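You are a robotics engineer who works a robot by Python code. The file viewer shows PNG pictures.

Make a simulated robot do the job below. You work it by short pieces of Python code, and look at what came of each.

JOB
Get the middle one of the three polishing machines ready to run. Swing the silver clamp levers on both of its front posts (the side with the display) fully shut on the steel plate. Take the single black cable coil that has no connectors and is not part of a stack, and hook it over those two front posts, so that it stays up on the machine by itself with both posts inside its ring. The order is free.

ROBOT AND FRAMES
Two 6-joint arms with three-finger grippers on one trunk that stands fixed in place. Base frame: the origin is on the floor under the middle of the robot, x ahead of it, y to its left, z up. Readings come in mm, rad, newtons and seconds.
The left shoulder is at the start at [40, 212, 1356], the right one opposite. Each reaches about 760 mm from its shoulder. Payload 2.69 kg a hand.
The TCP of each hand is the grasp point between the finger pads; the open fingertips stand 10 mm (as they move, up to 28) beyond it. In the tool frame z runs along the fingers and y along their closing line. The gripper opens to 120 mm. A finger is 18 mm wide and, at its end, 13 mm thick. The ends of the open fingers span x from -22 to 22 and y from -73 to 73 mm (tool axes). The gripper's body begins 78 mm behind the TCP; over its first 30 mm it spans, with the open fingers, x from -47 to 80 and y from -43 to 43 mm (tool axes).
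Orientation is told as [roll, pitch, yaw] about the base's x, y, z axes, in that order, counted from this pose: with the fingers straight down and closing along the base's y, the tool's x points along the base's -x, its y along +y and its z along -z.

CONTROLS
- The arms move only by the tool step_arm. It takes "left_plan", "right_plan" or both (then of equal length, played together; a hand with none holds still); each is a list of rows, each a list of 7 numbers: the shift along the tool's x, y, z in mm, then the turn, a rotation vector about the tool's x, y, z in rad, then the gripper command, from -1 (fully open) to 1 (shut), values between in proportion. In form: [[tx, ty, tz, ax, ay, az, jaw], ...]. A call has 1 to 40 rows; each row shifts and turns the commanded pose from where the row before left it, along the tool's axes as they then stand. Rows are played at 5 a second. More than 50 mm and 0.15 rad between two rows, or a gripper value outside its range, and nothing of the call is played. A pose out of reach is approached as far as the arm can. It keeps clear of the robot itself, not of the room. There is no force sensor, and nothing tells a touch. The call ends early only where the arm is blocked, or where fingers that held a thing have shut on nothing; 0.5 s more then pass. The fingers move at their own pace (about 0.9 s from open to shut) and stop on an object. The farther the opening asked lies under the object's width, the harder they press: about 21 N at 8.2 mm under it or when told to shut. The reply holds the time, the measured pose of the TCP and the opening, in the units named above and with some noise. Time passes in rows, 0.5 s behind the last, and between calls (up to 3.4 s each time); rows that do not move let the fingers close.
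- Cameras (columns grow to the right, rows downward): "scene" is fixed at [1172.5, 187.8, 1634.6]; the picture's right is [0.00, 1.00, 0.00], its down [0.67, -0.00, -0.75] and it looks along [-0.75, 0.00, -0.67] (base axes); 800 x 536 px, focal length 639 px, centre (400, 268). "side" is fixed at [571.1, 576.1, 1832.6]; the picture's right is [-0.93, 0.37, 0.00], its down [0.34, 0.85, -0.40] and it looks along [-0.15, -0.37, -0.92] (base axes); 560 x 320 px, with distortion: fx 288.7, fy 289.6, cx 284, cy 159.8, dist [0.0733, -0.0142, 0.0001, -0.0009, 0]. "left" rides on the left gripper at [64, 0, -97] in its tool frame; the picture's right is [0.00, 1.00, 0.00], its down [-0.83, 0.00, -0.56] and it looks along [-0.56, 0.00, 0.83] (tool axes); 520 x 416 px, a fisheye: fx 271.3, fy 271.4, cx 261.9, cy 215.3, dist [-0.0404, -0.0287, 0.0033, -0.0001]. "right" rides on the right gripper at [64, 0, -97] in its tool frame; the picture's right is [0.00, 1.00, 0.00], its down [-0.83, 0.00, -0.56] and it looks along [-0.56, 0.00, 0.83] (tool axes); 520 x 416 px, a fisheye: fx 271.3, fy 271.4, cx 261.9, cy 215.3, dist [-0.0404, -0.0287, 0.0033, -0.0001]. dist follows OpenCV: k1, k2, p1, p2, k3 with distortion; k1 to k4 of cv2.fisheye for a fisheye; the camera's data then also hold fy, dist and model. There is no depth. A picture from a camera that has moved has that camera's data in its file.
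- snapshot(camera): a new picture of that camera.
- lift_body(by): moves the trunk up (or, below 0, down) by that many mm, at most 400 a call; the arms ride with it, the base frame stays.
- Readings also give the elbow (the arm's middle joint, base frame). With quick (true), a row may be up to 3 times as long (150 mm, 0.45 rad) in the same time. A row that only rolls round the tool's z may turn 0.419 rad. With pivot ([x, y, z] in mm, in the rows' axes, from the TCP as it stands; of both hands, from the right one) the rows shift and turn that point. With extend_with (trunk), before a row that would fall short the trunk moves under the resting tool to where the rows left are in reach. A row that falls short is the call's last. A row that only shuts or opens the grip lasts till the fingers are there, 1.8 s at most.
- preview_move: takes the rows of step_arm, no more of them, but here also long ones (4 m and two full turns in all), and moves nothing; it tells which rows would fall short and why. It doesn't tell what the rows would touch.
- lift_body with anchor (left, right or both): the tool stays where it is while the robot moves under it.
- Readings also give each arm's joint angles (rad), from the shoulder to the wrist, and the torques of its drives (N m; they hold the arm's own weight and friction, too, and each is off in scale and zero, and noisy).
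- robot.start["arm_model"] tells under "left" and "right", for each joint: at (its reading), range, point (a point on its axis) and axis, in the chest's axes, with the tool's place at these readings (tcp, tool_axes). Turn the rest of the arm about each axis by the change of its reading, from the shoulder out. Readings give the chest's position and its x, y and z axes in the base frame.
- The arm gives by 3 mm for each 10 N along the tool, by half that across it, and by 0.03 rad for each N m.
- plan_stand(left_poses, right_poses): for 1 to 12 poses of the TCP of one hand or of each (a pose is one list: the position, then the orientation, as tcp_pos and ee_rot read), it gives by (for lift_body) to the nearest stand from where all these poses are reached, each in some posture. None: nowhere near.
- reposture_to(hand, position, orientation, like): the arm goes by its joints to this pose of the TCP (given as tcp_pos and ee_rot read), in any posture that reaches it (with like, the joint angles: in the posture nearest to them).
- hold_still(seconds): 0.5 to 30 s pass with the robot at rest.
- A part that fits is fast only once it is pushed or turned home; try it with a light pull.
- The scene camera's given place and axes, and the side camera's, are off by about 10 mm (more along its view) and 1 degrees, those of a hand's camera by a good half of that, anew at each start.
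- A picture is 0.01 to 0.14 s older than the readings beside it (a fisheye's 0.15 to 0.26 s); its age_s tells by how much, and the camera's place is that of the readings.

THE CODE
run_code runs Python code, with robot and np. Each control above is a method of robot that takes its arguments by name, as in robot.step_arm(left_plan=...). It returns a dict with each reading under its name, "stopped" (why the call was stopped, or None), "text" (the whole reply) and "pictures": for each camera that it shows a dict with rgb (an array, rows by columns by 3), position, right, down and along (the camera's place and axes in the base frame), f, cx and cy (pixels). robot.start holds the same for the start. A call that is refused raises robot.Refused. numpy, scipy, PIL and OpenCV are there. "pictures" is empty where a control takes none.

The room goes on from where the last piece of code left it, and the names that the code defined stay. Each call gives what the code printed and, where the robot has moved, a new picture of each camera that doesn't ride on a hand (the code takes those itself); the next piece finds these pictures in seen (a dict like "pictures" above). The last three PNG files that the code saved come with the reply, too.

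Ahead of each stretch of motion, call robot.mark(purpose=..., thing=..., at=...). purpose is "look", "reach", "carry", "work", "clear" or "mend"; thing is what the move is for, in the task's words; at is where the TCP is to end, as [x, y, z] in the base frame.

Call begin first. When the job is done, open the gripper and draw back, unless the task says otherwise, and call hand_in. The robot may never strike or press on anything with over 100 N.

Request:
begin()

```text
The code runs in /workdir/runs/start0.
time_s: 0.0
left_tcp_pos: [308.0, 446.8, 1203.1]
left_ee_rot: [0.0, -0.002, 0.0]
left_finger_gap: 119.9
left_joint angles: [-0.056, 1.909, 0.0, 1.874, 1.88, -1.419, 0.29]
left_joint torques: [6.62, 11.4, -0.47, -1.31, -0.03, -0.04, 0.09]
left_elbow: [75.3, 487.0, 1453.8]
right_tcp_pos: [553.4, -211.8, 1136.3]
right_ee_rot: [-0.001, 0.002, -0.001]
right_finger_gap: 119.9
right_joint angles: [1.216, 0.0, 0.0, 0.792, 0.0, -2.011, 0.0]
right_joint torques: [14.44, -0.89, -1.0, 3.12, -0.06, -0.27, 0.0]
right_elbow: [326.6, -208.4, 1281.7]
trunk travel left (down, up): [-483.0, 15.0]
chest position: [-0.5, 0.0, 1356.0]
chest axes: [[1.0, 0.0, -0.0002], [0.0, 1.0, -0.0002], [0.0002, 0.0002, 1.0]]
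at 0 s; pictures: scene, side
```

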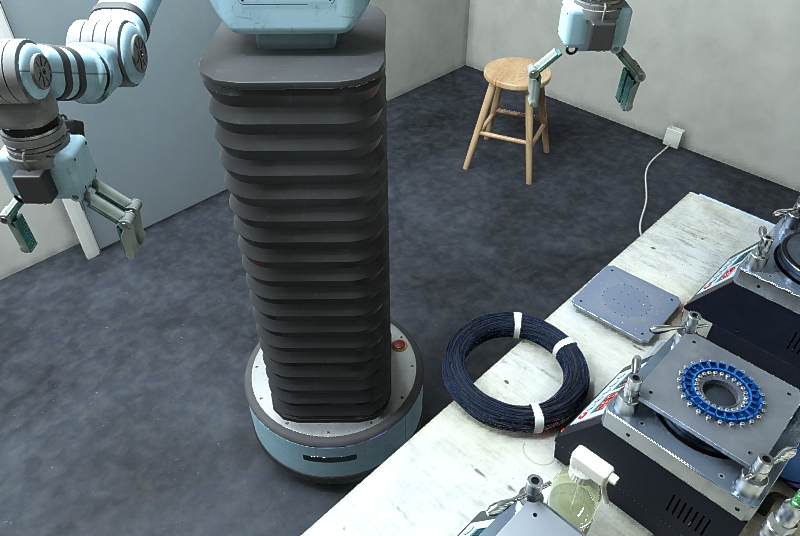

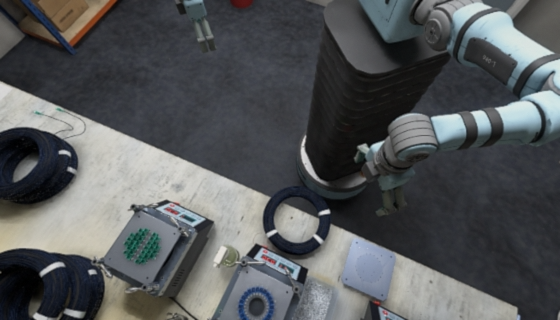

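```python
from PIL import Image
import cv2, json
print(robot.start.keys())
print(robot.start['arm_model'])
P={}
for c in ['scene','side','left','right']:
    r=robot.snapshot(camera=c)
    P[c]=r['pictures'][c]
    print(c,{k:v for k,v in P[c].items() if k!='rgb'})
def save(p,name,s=2,box=None):
    im=Image.fromarray(p['rgb'] if isinstance(p,dict) else p)
    if box: im=im.crop(box)
    im=im.resize((int(im.width*s),int(im.height*s)),Image.LANCZOS)
    im.save(name)
save(P['scene'],'a.png',3.5,(420,180,800,536))
save(P['side'],'b.png',3)
save(P['left'],'c.png',2)
```

```text
dict_keys(['stopped', 'text', 'time_s', 'left_tcp_pos', 'left_ee_rot', 'left_finger_gap', 'left_joint angles', 'left_joint torques', 'left_elbow', 'right_tcp_pos', 'right_ee_rot', 'right_finger_gap', 'right_joint angles', 'right_joint torques', 'right_elbow', 'trunk travel left (down, up)', 'chest position', 'chest axes', 'pictures', 'arm_model'])
{'left': {'at': [-0.05515, 1.90974, 0.0, 1.87448, 1.87937, -1.41825, 0.28938], 'range': [[-1.15192, 2.96706], [-0.40143, 2.56563], [0.0, 0.0], [0.03491, 2.51327], [-2.86234, 2.86234], [-2.00713, 2.00713], [-3.00197, 3.00197]], 'point': [[39.8, 147.1, 0.1], [39.8, 211.8, 0.1], [41.4, 294.7, 29.4], [72.8, 488.2, 96.0], [154.0, 491.6, 92.7], [307.8, 445.8, 68.1], [307.9, 445.8, 13.1]], 'axis': [[0.0, -1.0, -0.0002], [0.9985, 0.0, -0.0549], [0.0, 0.0, 0.0], [-0.0518, 0.3326, -0.9416], [-0.9473, 0.282, 0.1517], [-0.2854, -0.9584, -0.0002], [-0.0003, -0.0002, 1.0]], 'slides': [False, False, False, False, False, False, False], 'tcp': [307.9, 445.9, -152.3], 'tool_axes': [[-1.0, 0.0, -0.0003], [0.0, 1.0, 0.0002], [0.0003, 0.0002, -1.0]]}, 'right': {'at': [1.21702, 0.0, 0.0, 0.79238, 0.0, -2.0101, 0.0], 'range': [[-1.15192, 2.96706], [-0.40143, 2.56563], [0.0, 0.0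], [0.03491, 2.51327], [-2.86234, 2.86234], [-2.00713, 2.00713], [-3.00197, 3.00197]], 'point': [[39.8, -147.6, 0.1], [39.8, -212.3, 0.1], [122.3, -212.3, -30.4], [324.3, -212.3, -75.5], [405.3, -212.3, -68.1], [552.4, -212.3, 0.9], [552.3, -212.3, -54.1]], 'axis': [[0.0, -1.0, -0.0002], [-0.3463, 0.0002, -0.9381], [0.0, 0.0, 0.0], [0.0, -1.0, -0.0002], [0.9053, -0.0001, 0.4248], [0.0, -1.0, -0.0002], [-0.0005, 0.0002, -1.0]], 'slides': [False, False, False, False, False, False, False], 'tcp': [552.3, -212.3, -219.5], 'tool_axes': [[-1.0, 0.0001, 0.0005], [0.0001, 1.0, 0.0002], [-0.0005, 0.0002, -1.0]]}}
scene {'position': array([1172.5,  187.8, 1634.6]), 'right': array([0.0041, 1.    , 0.    ]), 'down': array([ 0.6665, -0.0027, -0.7455]), 'along': array([-0.7455,  0.0031, -0.6665]), 'f': 639.1, 'cx': 400.0, 'cy': 268.0, 'age_s': 0.094}
side {'position': array([ 571.1,  576.1, 1832.6]), 'right': array([-0.9303,  0.3668,  0.    ]), 'down': array([ 0.3361,  0.8524, -0.4004]), 'along': array([-0.1469, -0.3725, -0.9163]), 'f': 288.7, 'cx': 284.0, 'cy': 159.8, 'fy': 289.6, 'dist': array([ 0.0733, -0.0142,  0.0001, -0.0009,  0.    ]), 'model': 'radial', 'age_s': 0.071}
left {'position': array([ 245.2,  446.7, 1298.9]), 'right': array([ 3.5e-03,  1.0e+00, -1.0e-04]), 'down': array([ 0.8312, -0.0028,  0.5559]), 'along': array([ 0.5559, -0.002 , -0.8312]), 'f': 271.3, 'cx': 261.9, 'cy': 215.3, 'fy': 271.4, 'dist': array([-0.0404, -0.0287,  0.0033, -0.0001]), 'model': 'fisheye', 'age_s': 0.229}
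right {'position': array([ 489.6, -212.7, 1232.8]), 'right': array([-4.9e-03,  1.0e+00, -3.0e-04]), 'down': array([0.8317, 0.0043, 0.5551]), 'along': array([ 0.5551,  0.0025, -0.8317]), 'f': 271.3, 'cx': 261.9, 'cy': 215.3, 'fy': 271.4, 'dist': array([-0.0404, -0.0287,  0.0033, -0.0001]), 'model': 'fisheye', 'age_s': 0.254}
at 0 s; pictures: a.png, b.png, c.png
```

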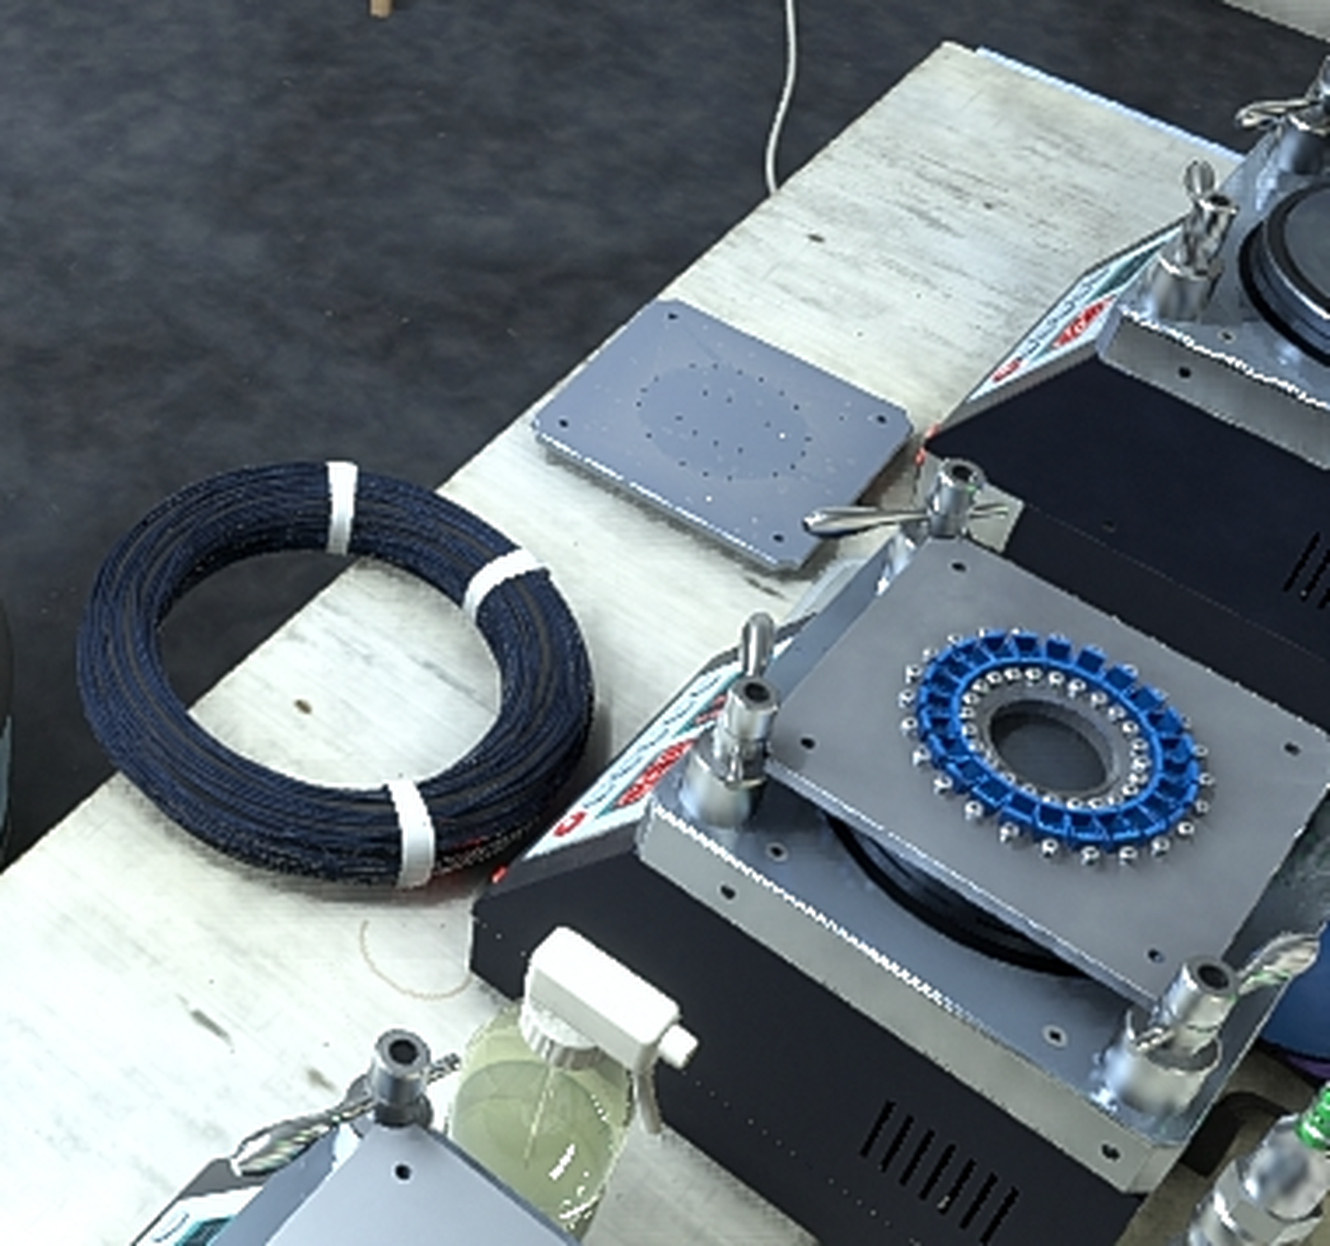

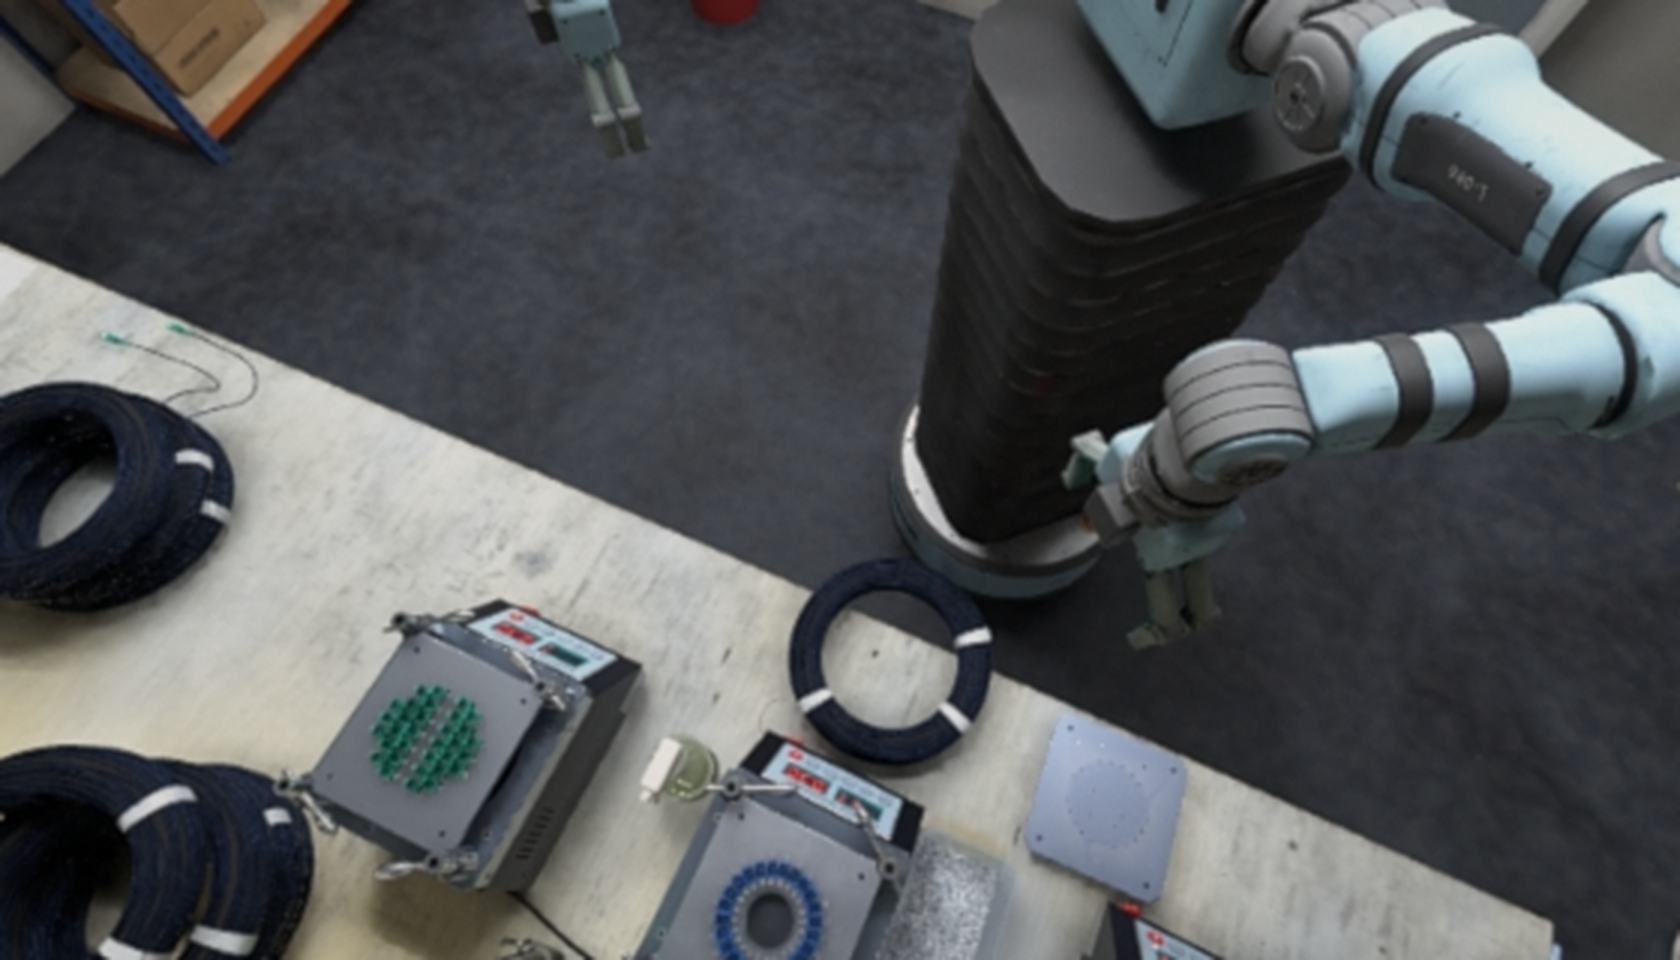

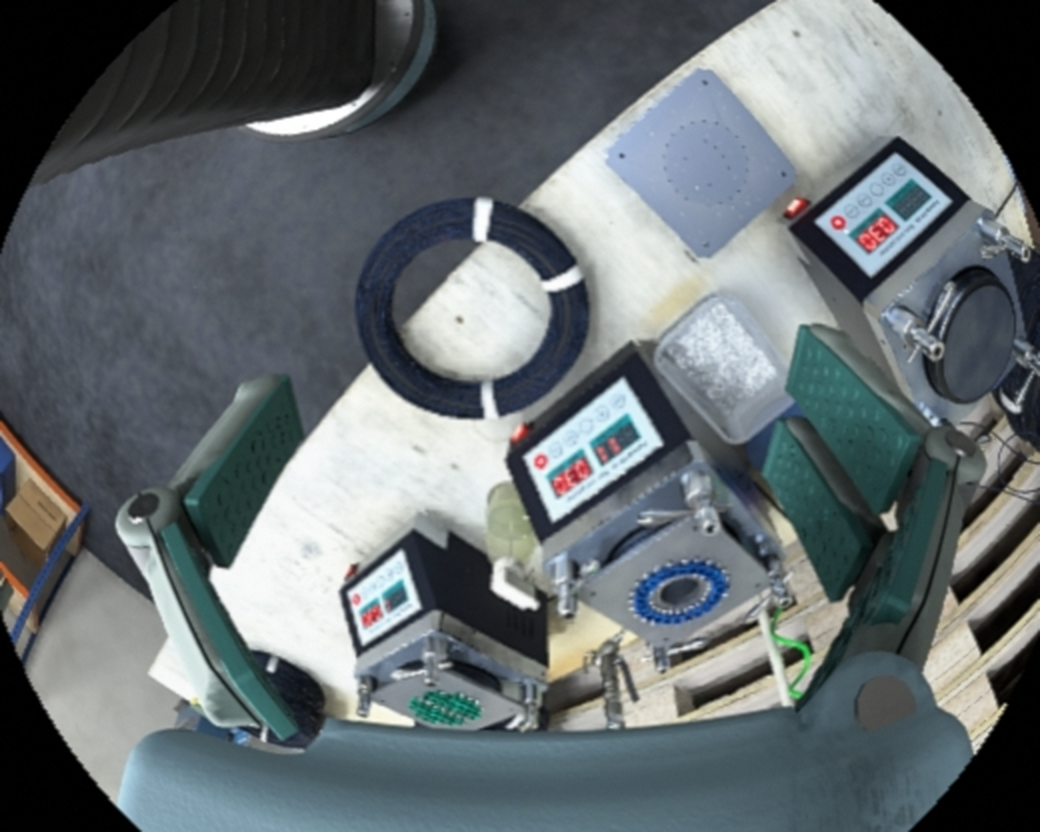

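```python
save(P['right'],'a.png',2)
save(P['left'],'b.png',6,(240,190,420,350))
save(P['side'],'c.png',6,(80,180,330,320))
```

```text
at 0 s; pictures: a.png, b.png, c.png
```

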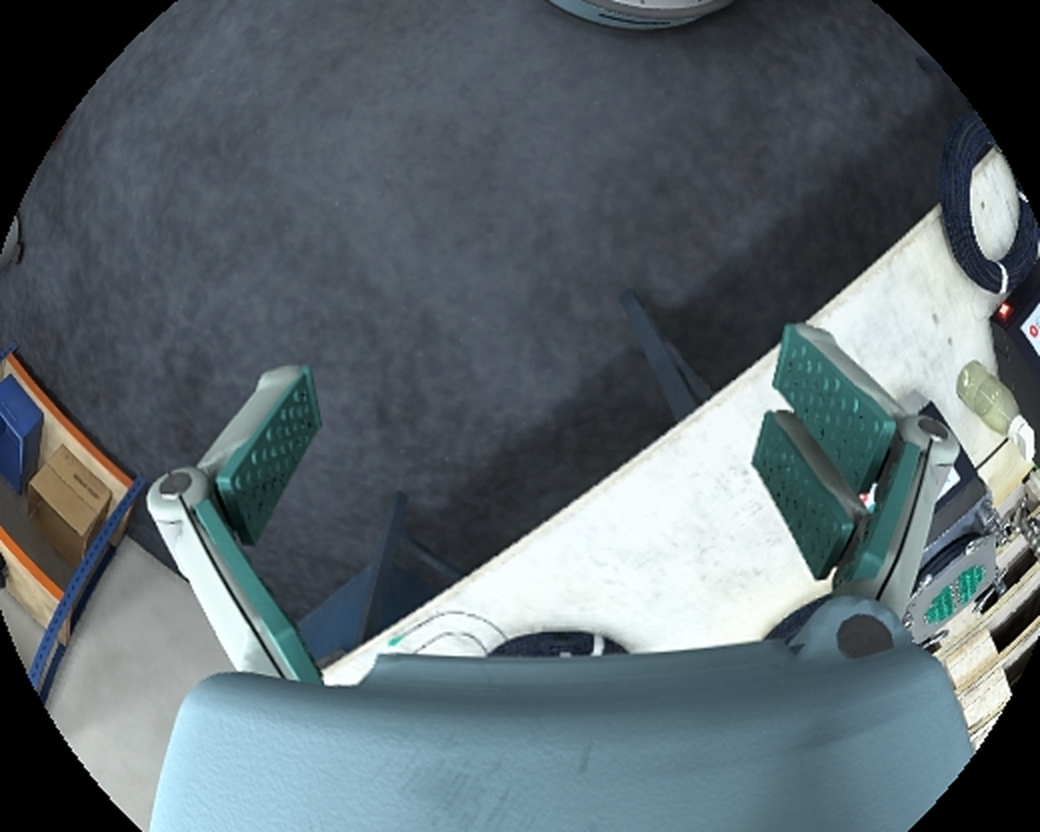

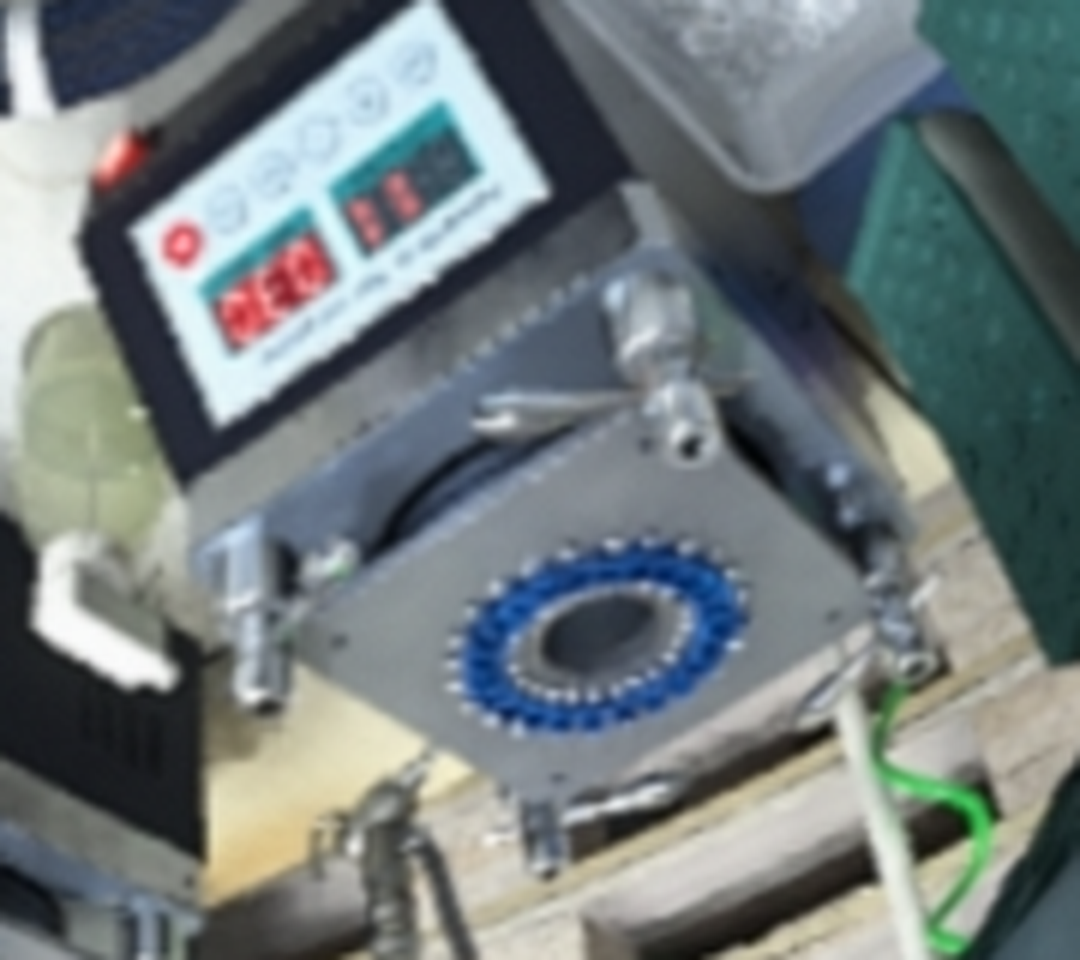

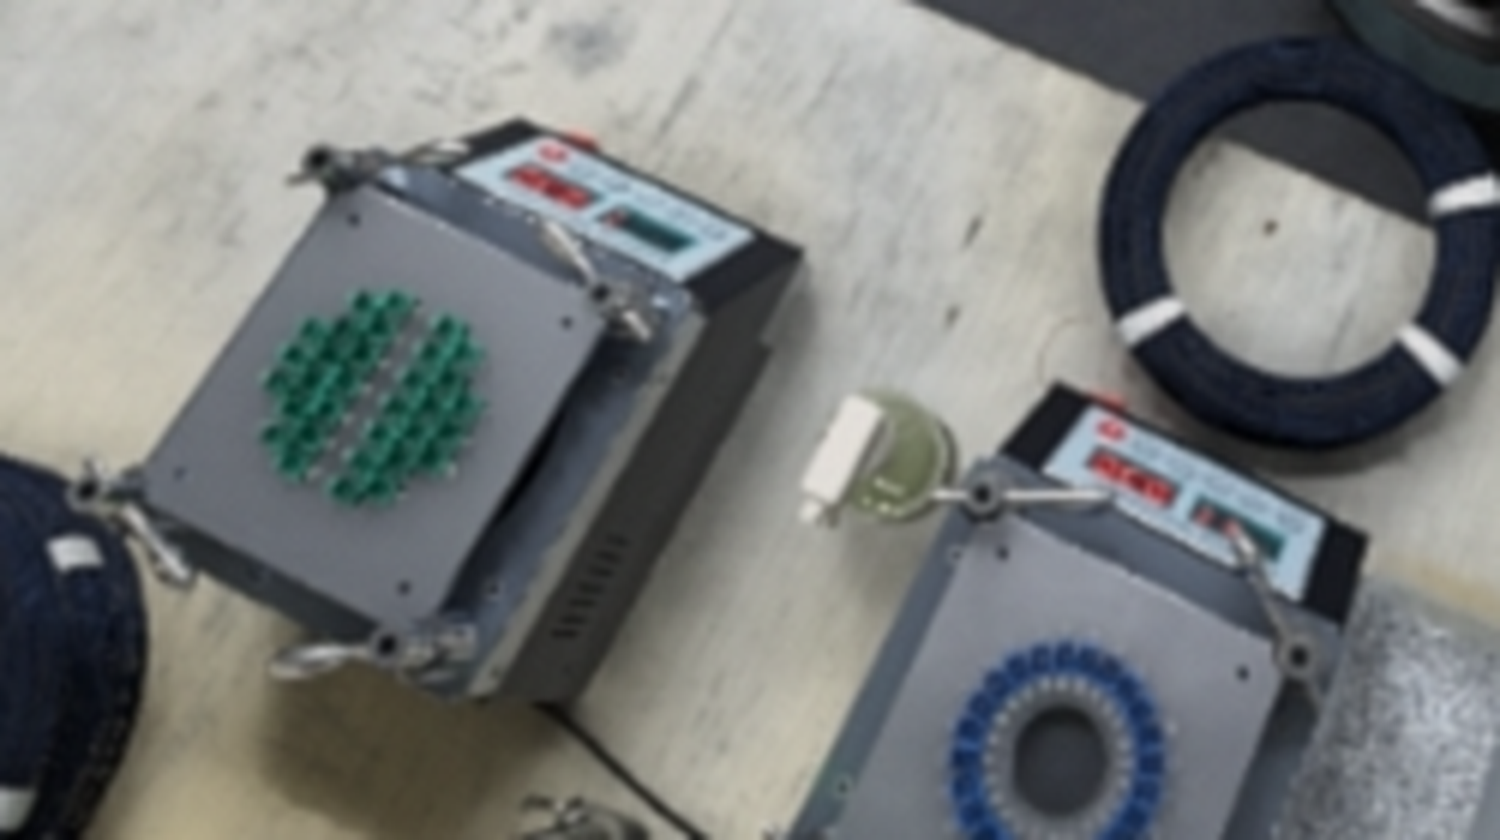

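```python
def avg(c,n=8):
    ps=[robot.snapshot(camera=c)['pictures'][c] for i in range(n)]
    p=dict(ps[-1]); p['rgb']=np.mean([q['rgb'].astype(float) for q in ps],0).round().astype(np.uint8)
    for k in ['position','right','down','along']: p[k]=np.mean([q[k] for q in ps],0)
    return p
def ray(p,u,v):
    K=np.array([[p['f'],0,p['cx']],[0,p.get('fy',p['f']),p['cy']],[0,0,1.]])
    pt=np.array([[[u,v]]],float)
    m=p.get('model')
    if m=='fisheye': x,y=cv2.fisheye.undistortPoints(pt,K,np.array(p['dist'],float))[0,0]
    elif m=='radial': x,y=cv2.undistortPoints(pt,K,np.array(p['dist'],float))[0,0]
    else: x,y=(u-p['cx'])/p['f'],(v-p['cy'])/p['f']
    d=x*p['right']+y*p['down']+p['along']
    return np.array(p['position'],float),d/np.linalg.norm(d)
def proj(p,X):
    X=np.atleast_2d(np.array(X,float))-p['position']
    C=np.stack([X@p['right'],X@p['down'],X@p['along']],1)
    x=C[:,0]/C[:,2];y=C[:,1]/C[:,2]
    m=p.get('model')
    if m=='fisheye':
        r=np.hypot(C[:,0],C[:,1]);th=np.arctan2(r,C[:,2]);k=p['dist']
        td=th*(1+k[0]*th**2+k[1]*th**4+k[2]*th**6+k[3]*th**8)
        x=td*C[:,0]/np.maximum(r,1e-9);y=td*C[:,1]/np.maximum(r,1e-9)
    elif m=='radial':
        k=p['dist'];r2=x*x+y*y;s=1+k[0]*r2+k[1]*r2**2+k[4]*r2**3
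        x,y=x*s+2*k[2]*x*y+k[3]*(r2+2*x*x),y*s+k[2]*(r2+2*y*y)+2*k[3]*x*y
    return np.stack([p['cx']+p['f']*x,p['cy']+p.get('fy',p['f'])*y],1)
def tri(obs):
    A=np.zeros((3,3));b=np.zeros(3)
    R=[ray(*o) for o in obs]
    for o,d in R:
        M=np.eye(3)-np.outer(d,d);A+=M;b+=M@o
    X=np.linalg.solve(A,b)
    return X,[round(float(np.linalg.norm(np.cross(X-o,d))),1) for o,d in R]
def onz(p,u,v,z):
    o,d=ray(p,u,v);return o+d*(z-o[2])/d[2]
from PIL import ImageDraw
def grid(p,name,box,s,step=10,pts=None):
    im=Image.fromarray(p['rgb']).crop(box);im=im.resize((im.width*s,im.height*s),Image.BICUBIC)
    d=ImageDraw.Draw(im)
    for u in range((box[0]//step+1)*step,box[2],step):
        x=(u-box[0]+.5)*s;d.line([(x,0),(x,8)],fill='yellow');d.text((x-8,9),str(u),fill='yellow')
        for v in range((box[1]//step+1)*step,box[3],step):
            y=(v-box[1]+.5)*s;d.rectangle([x-1,y-1,x,y],fill='yellow')
    for v in range((box[1]//step+1)*step,box[3],step):
        y=(v-box[1]+.5)*s;d.line([(0,y),(8,y)],fill='yellow');d.text((10,y-5),str(v),fill='yellow')
    if pts is not None:
        for u,v in proj(p,pts):
            x=(u-box[0]+.5)*s;y=(v-box[1]+.5)*s;d.ellipse([x-2,y-2,x+2,y+2],fill='red')
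    im.save(name)
A={c:avg(c) for c in ['scene','side','left','right']}
grid(A['scene'],'a.png',(600,295,730,425),9)
grid(A['side'],'b.png',(220,235,320,320),11)
grid(A['left'],'c.png',(265,225,405,345),9)
print(robot.snapshot(camera='left')['text'])
```

```text
taken
at 0 s; pictures: a.png, b.png, c.png
```

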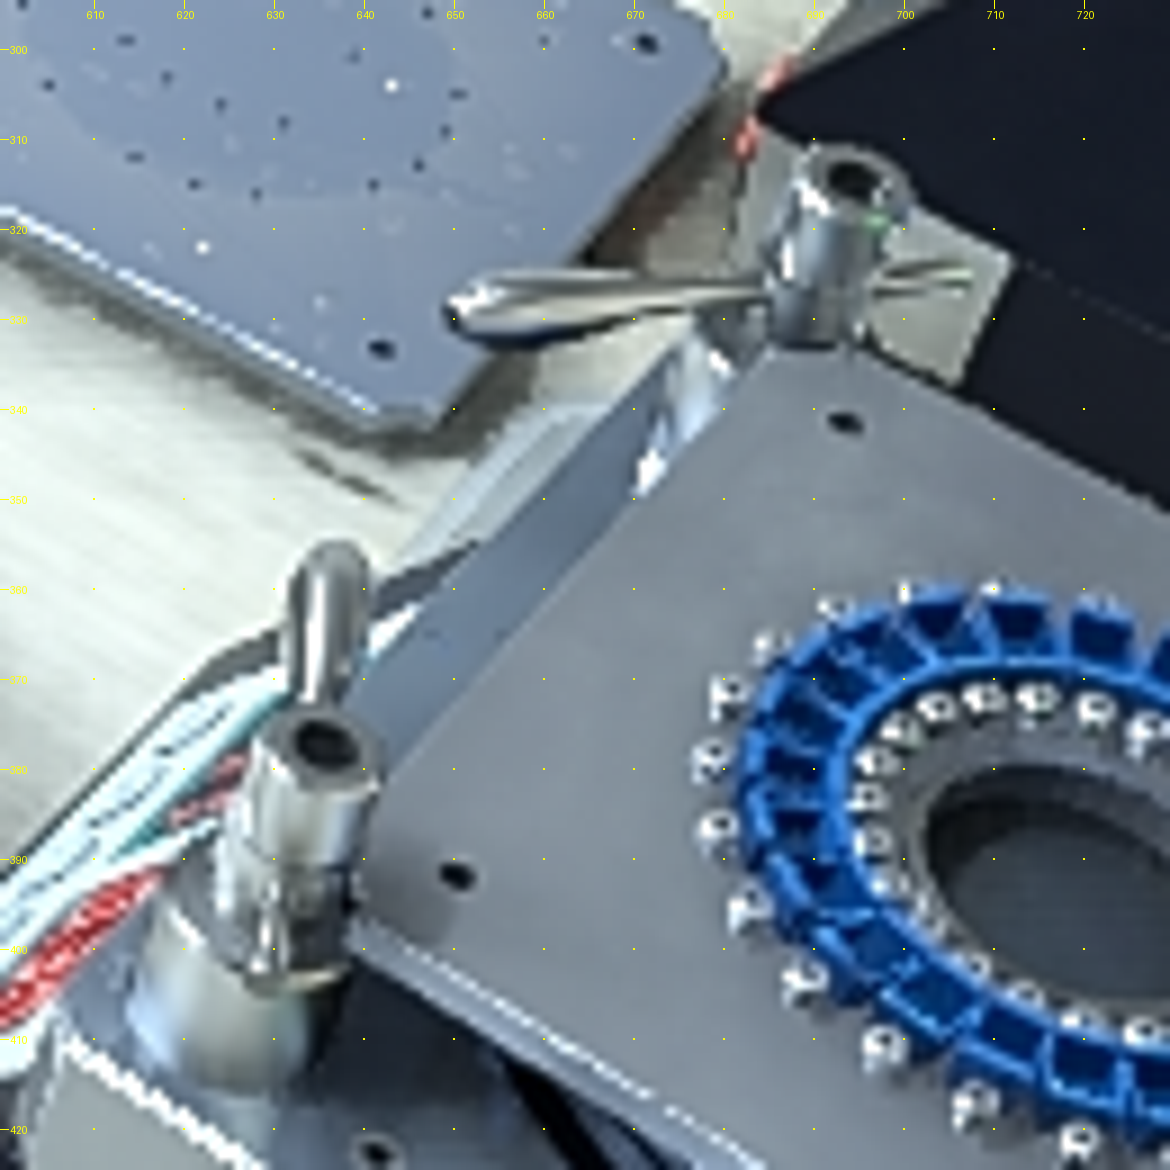

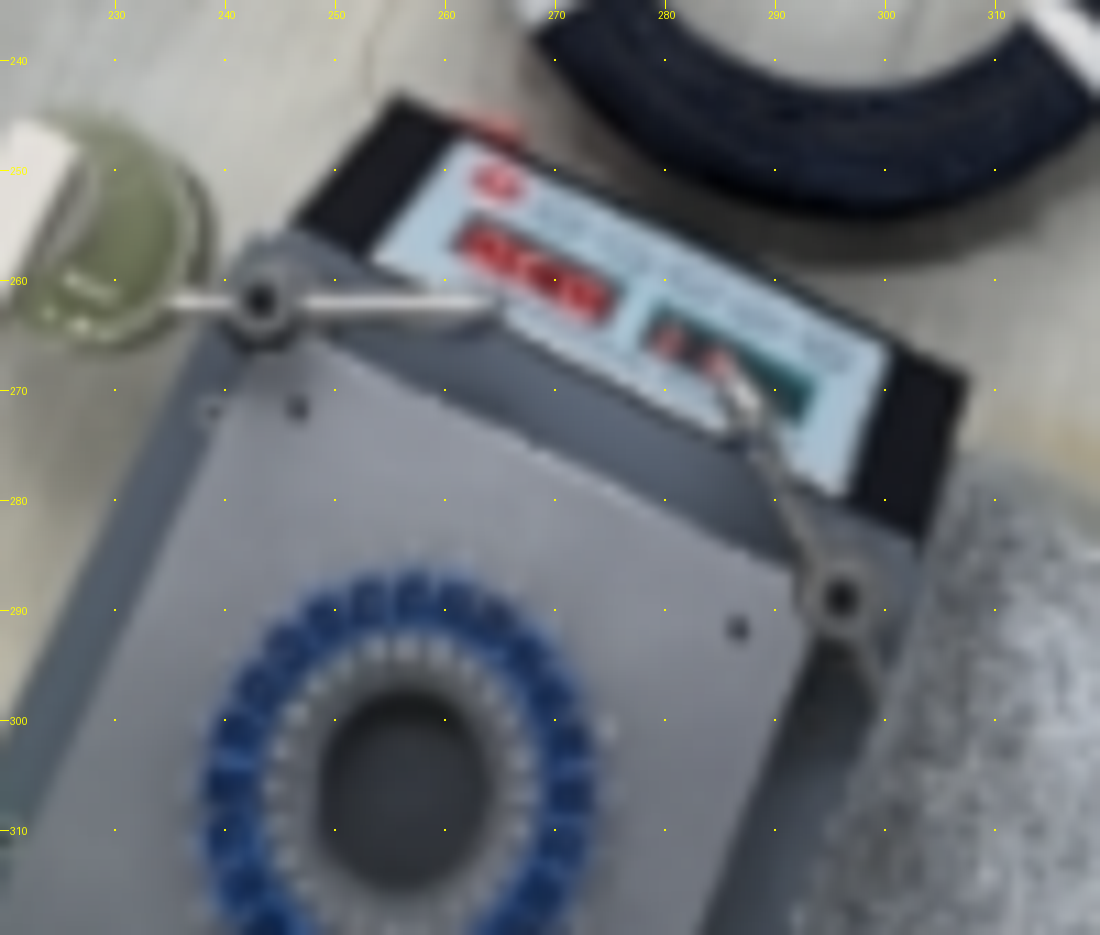

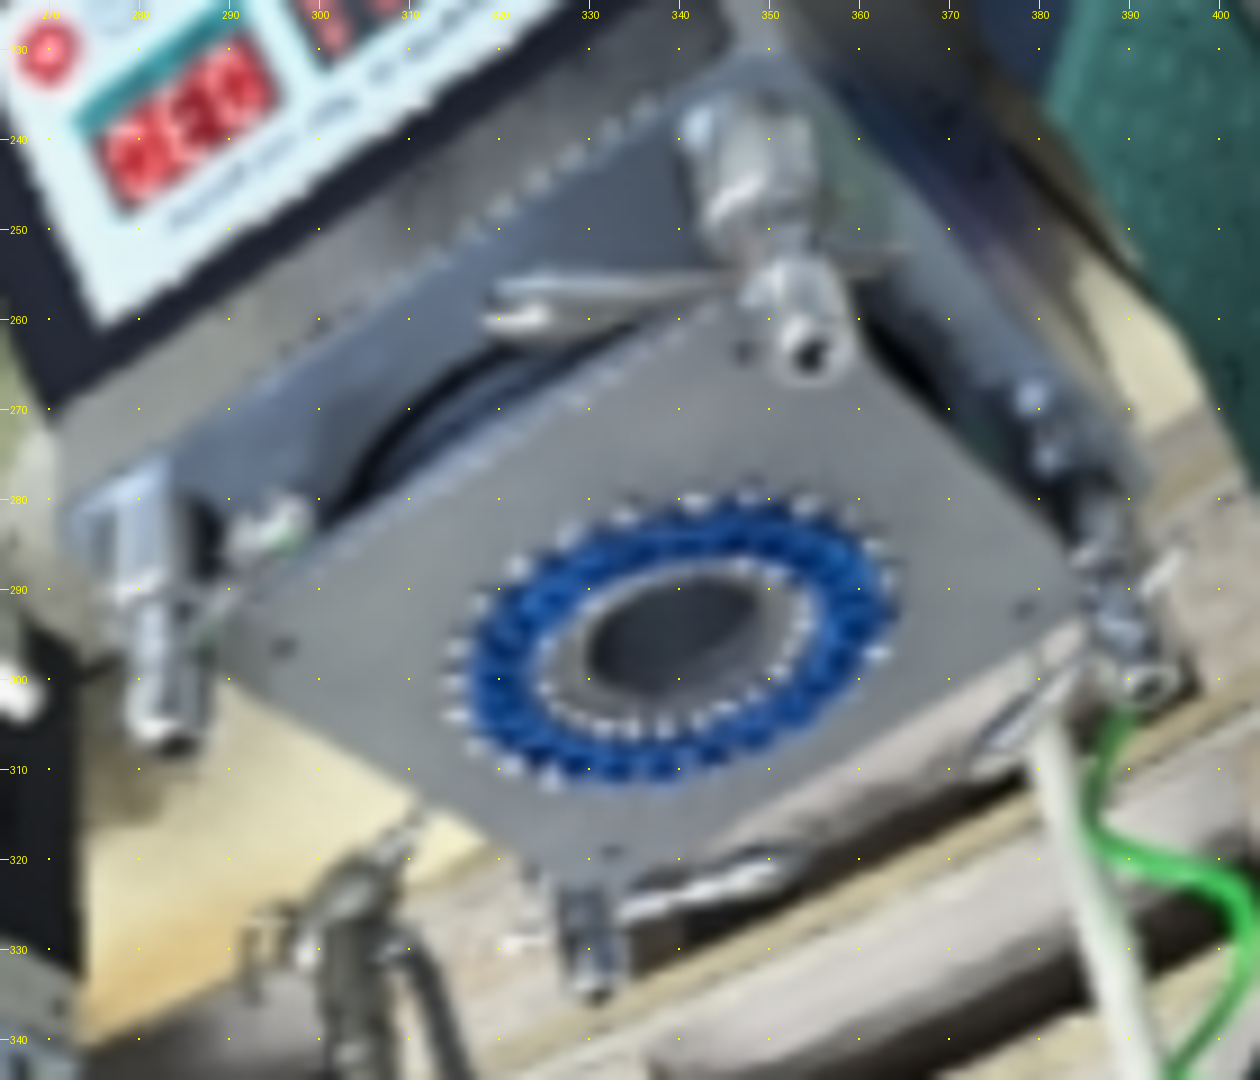

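```python
F={
'postR':dict(scene=(635.6,377.3),side=(243.2,261.9),left=(283.5,306.8)),
'postL':dict(scene=(694,314.6),side=(296,288.8),left=(354.7,263.8)),
'holeR':dict(scene=(650.3,391.8),side=(246.5,271.6),left=(296,296.5)),
'holeL':dict(scene=(693.3,341.3),side=(286.6,291.7),left=(347,263.6)),
'tipL':dict(scene=(649.3,329.5),side=(284.6,267.5),left=(318.5,259)),
'tipR':dict(scene=(637,355.5),side=(265.5,262.5),left=(297,280.5)),
}
for k,f in F.items():
    print(k,*tri([(A[c],*uv) for c,uv in f.items()]))
grid(A['scene'],'a.png',(430,250,700,480),5,20)
grid(A['side'],'b.png',(250,175,410,320),8)
grid(A['left'],'c.png',(170,25,410,270),5,20)
```

```text
postR [656.16385616 483.44981533 991.07854665] [7.6, 9.5, 2.3]
postL [546.77227656 596.5230558  991.48734479] [6.9, 8.6, 2.5]
holeR [658.28780197 508.43750009 964.47010352] [7.9, 10.5, 3.3]
holeL [572.26257766 594.5852557  964.31227954] [7.2, 9.0, 2.6]
tipL [554.52195734 537.60384893 969.1728386 ] [6.6, 9.2, 3.5]
tipR [602.1154245  505.59387469 971.51201157] [8.0, 10.2, 3.0]
at 0 s; pictures: a.png, b.png, c.png
```

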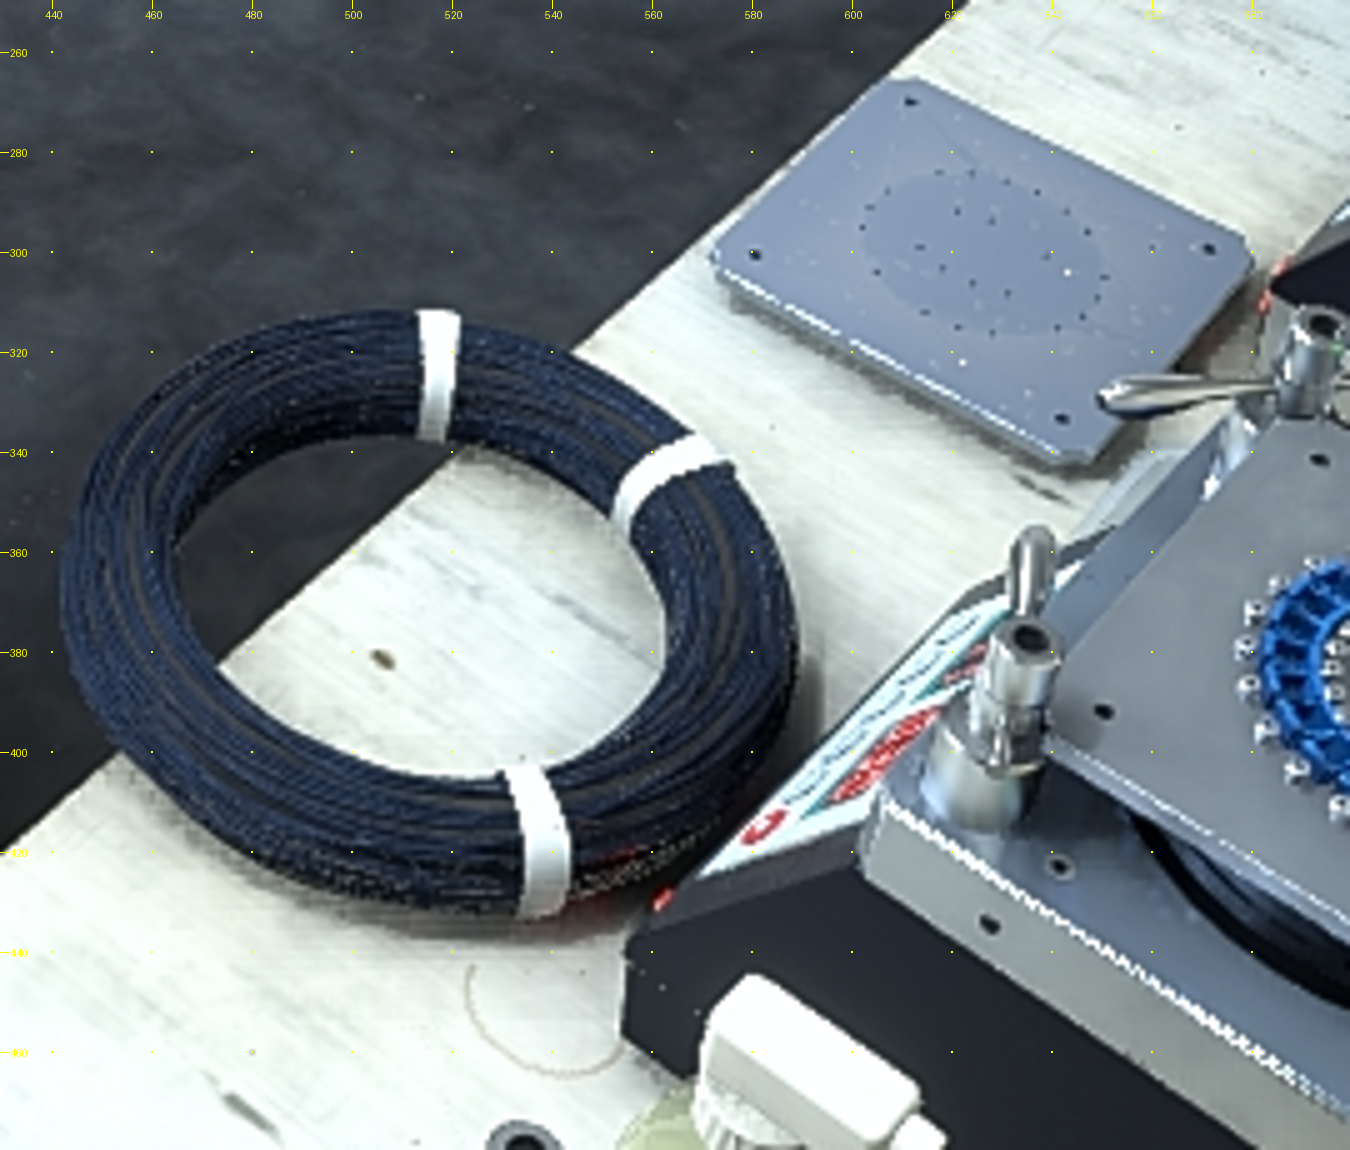

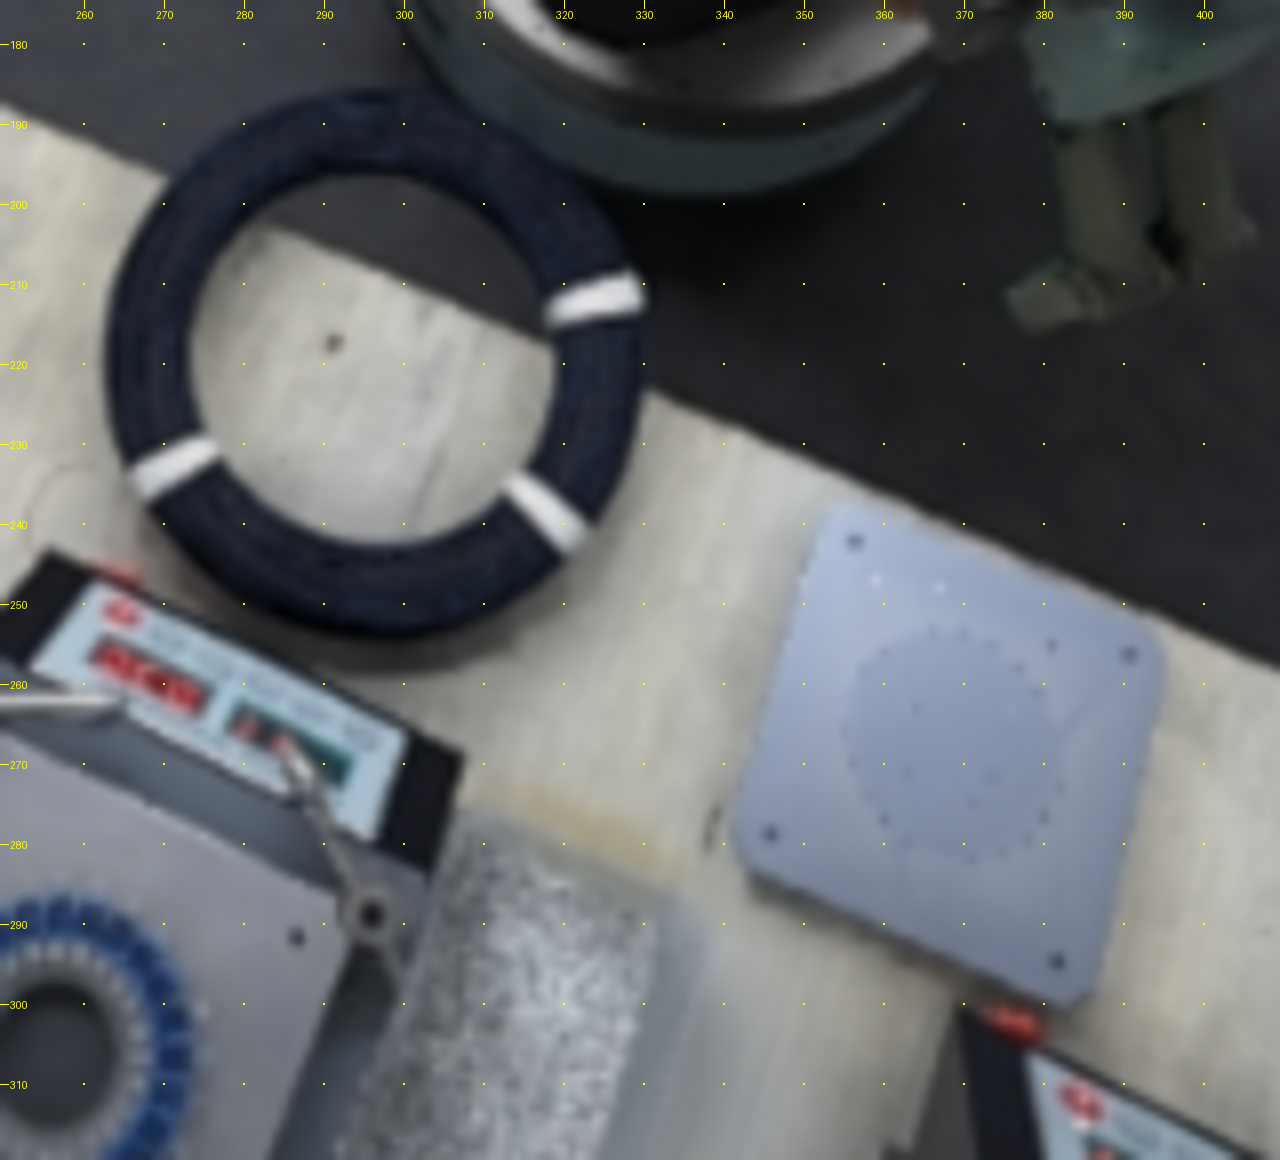

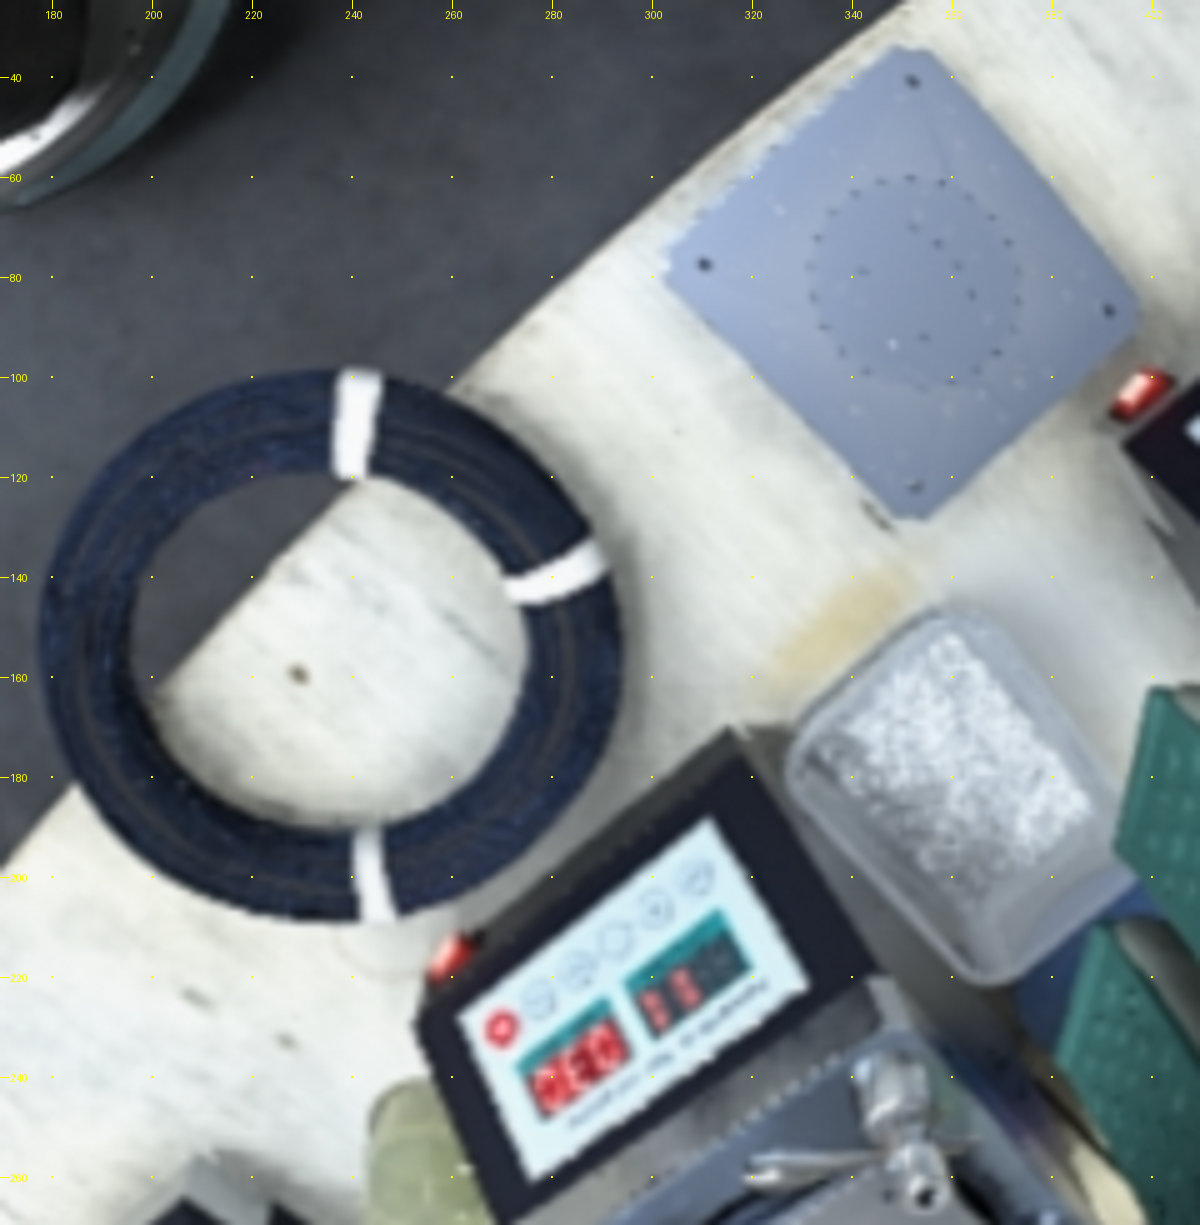

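```python
F.update({
'spot':dict(scene=(506.2,381.3),side=(291.2,217.2),left=(229.2,159.4)),
'p1':dict(scene=(580.6,300.4),side=(356.3,242.1),left=(310.4,77.4)),
'p2':dict(scene=(611.6,269.8),side=(390.7,256.2),left=(352,40.8)),
'p3':dict(scene=(671.4,299.3),side=(381.7,294.6),left=(391.2,86.6)),
'p4':dict(scene=(642,333.2),side=(345.9,278.7),left=(352.7,122)),
'btn':dict(scene=(582,414.8),side=(264.7,251),left=(269.8,230.2)),
})
grid(A['scene'],'a.png',(420,380,800,536),4,20)
grid(A['right'],'b.png',(410,40,520,330),5,20)
grid(A['left'],'c.png',(150,200,300,380),7,10)
```

```text
at 0 s; pictures: a.png, b.png, c.png
```

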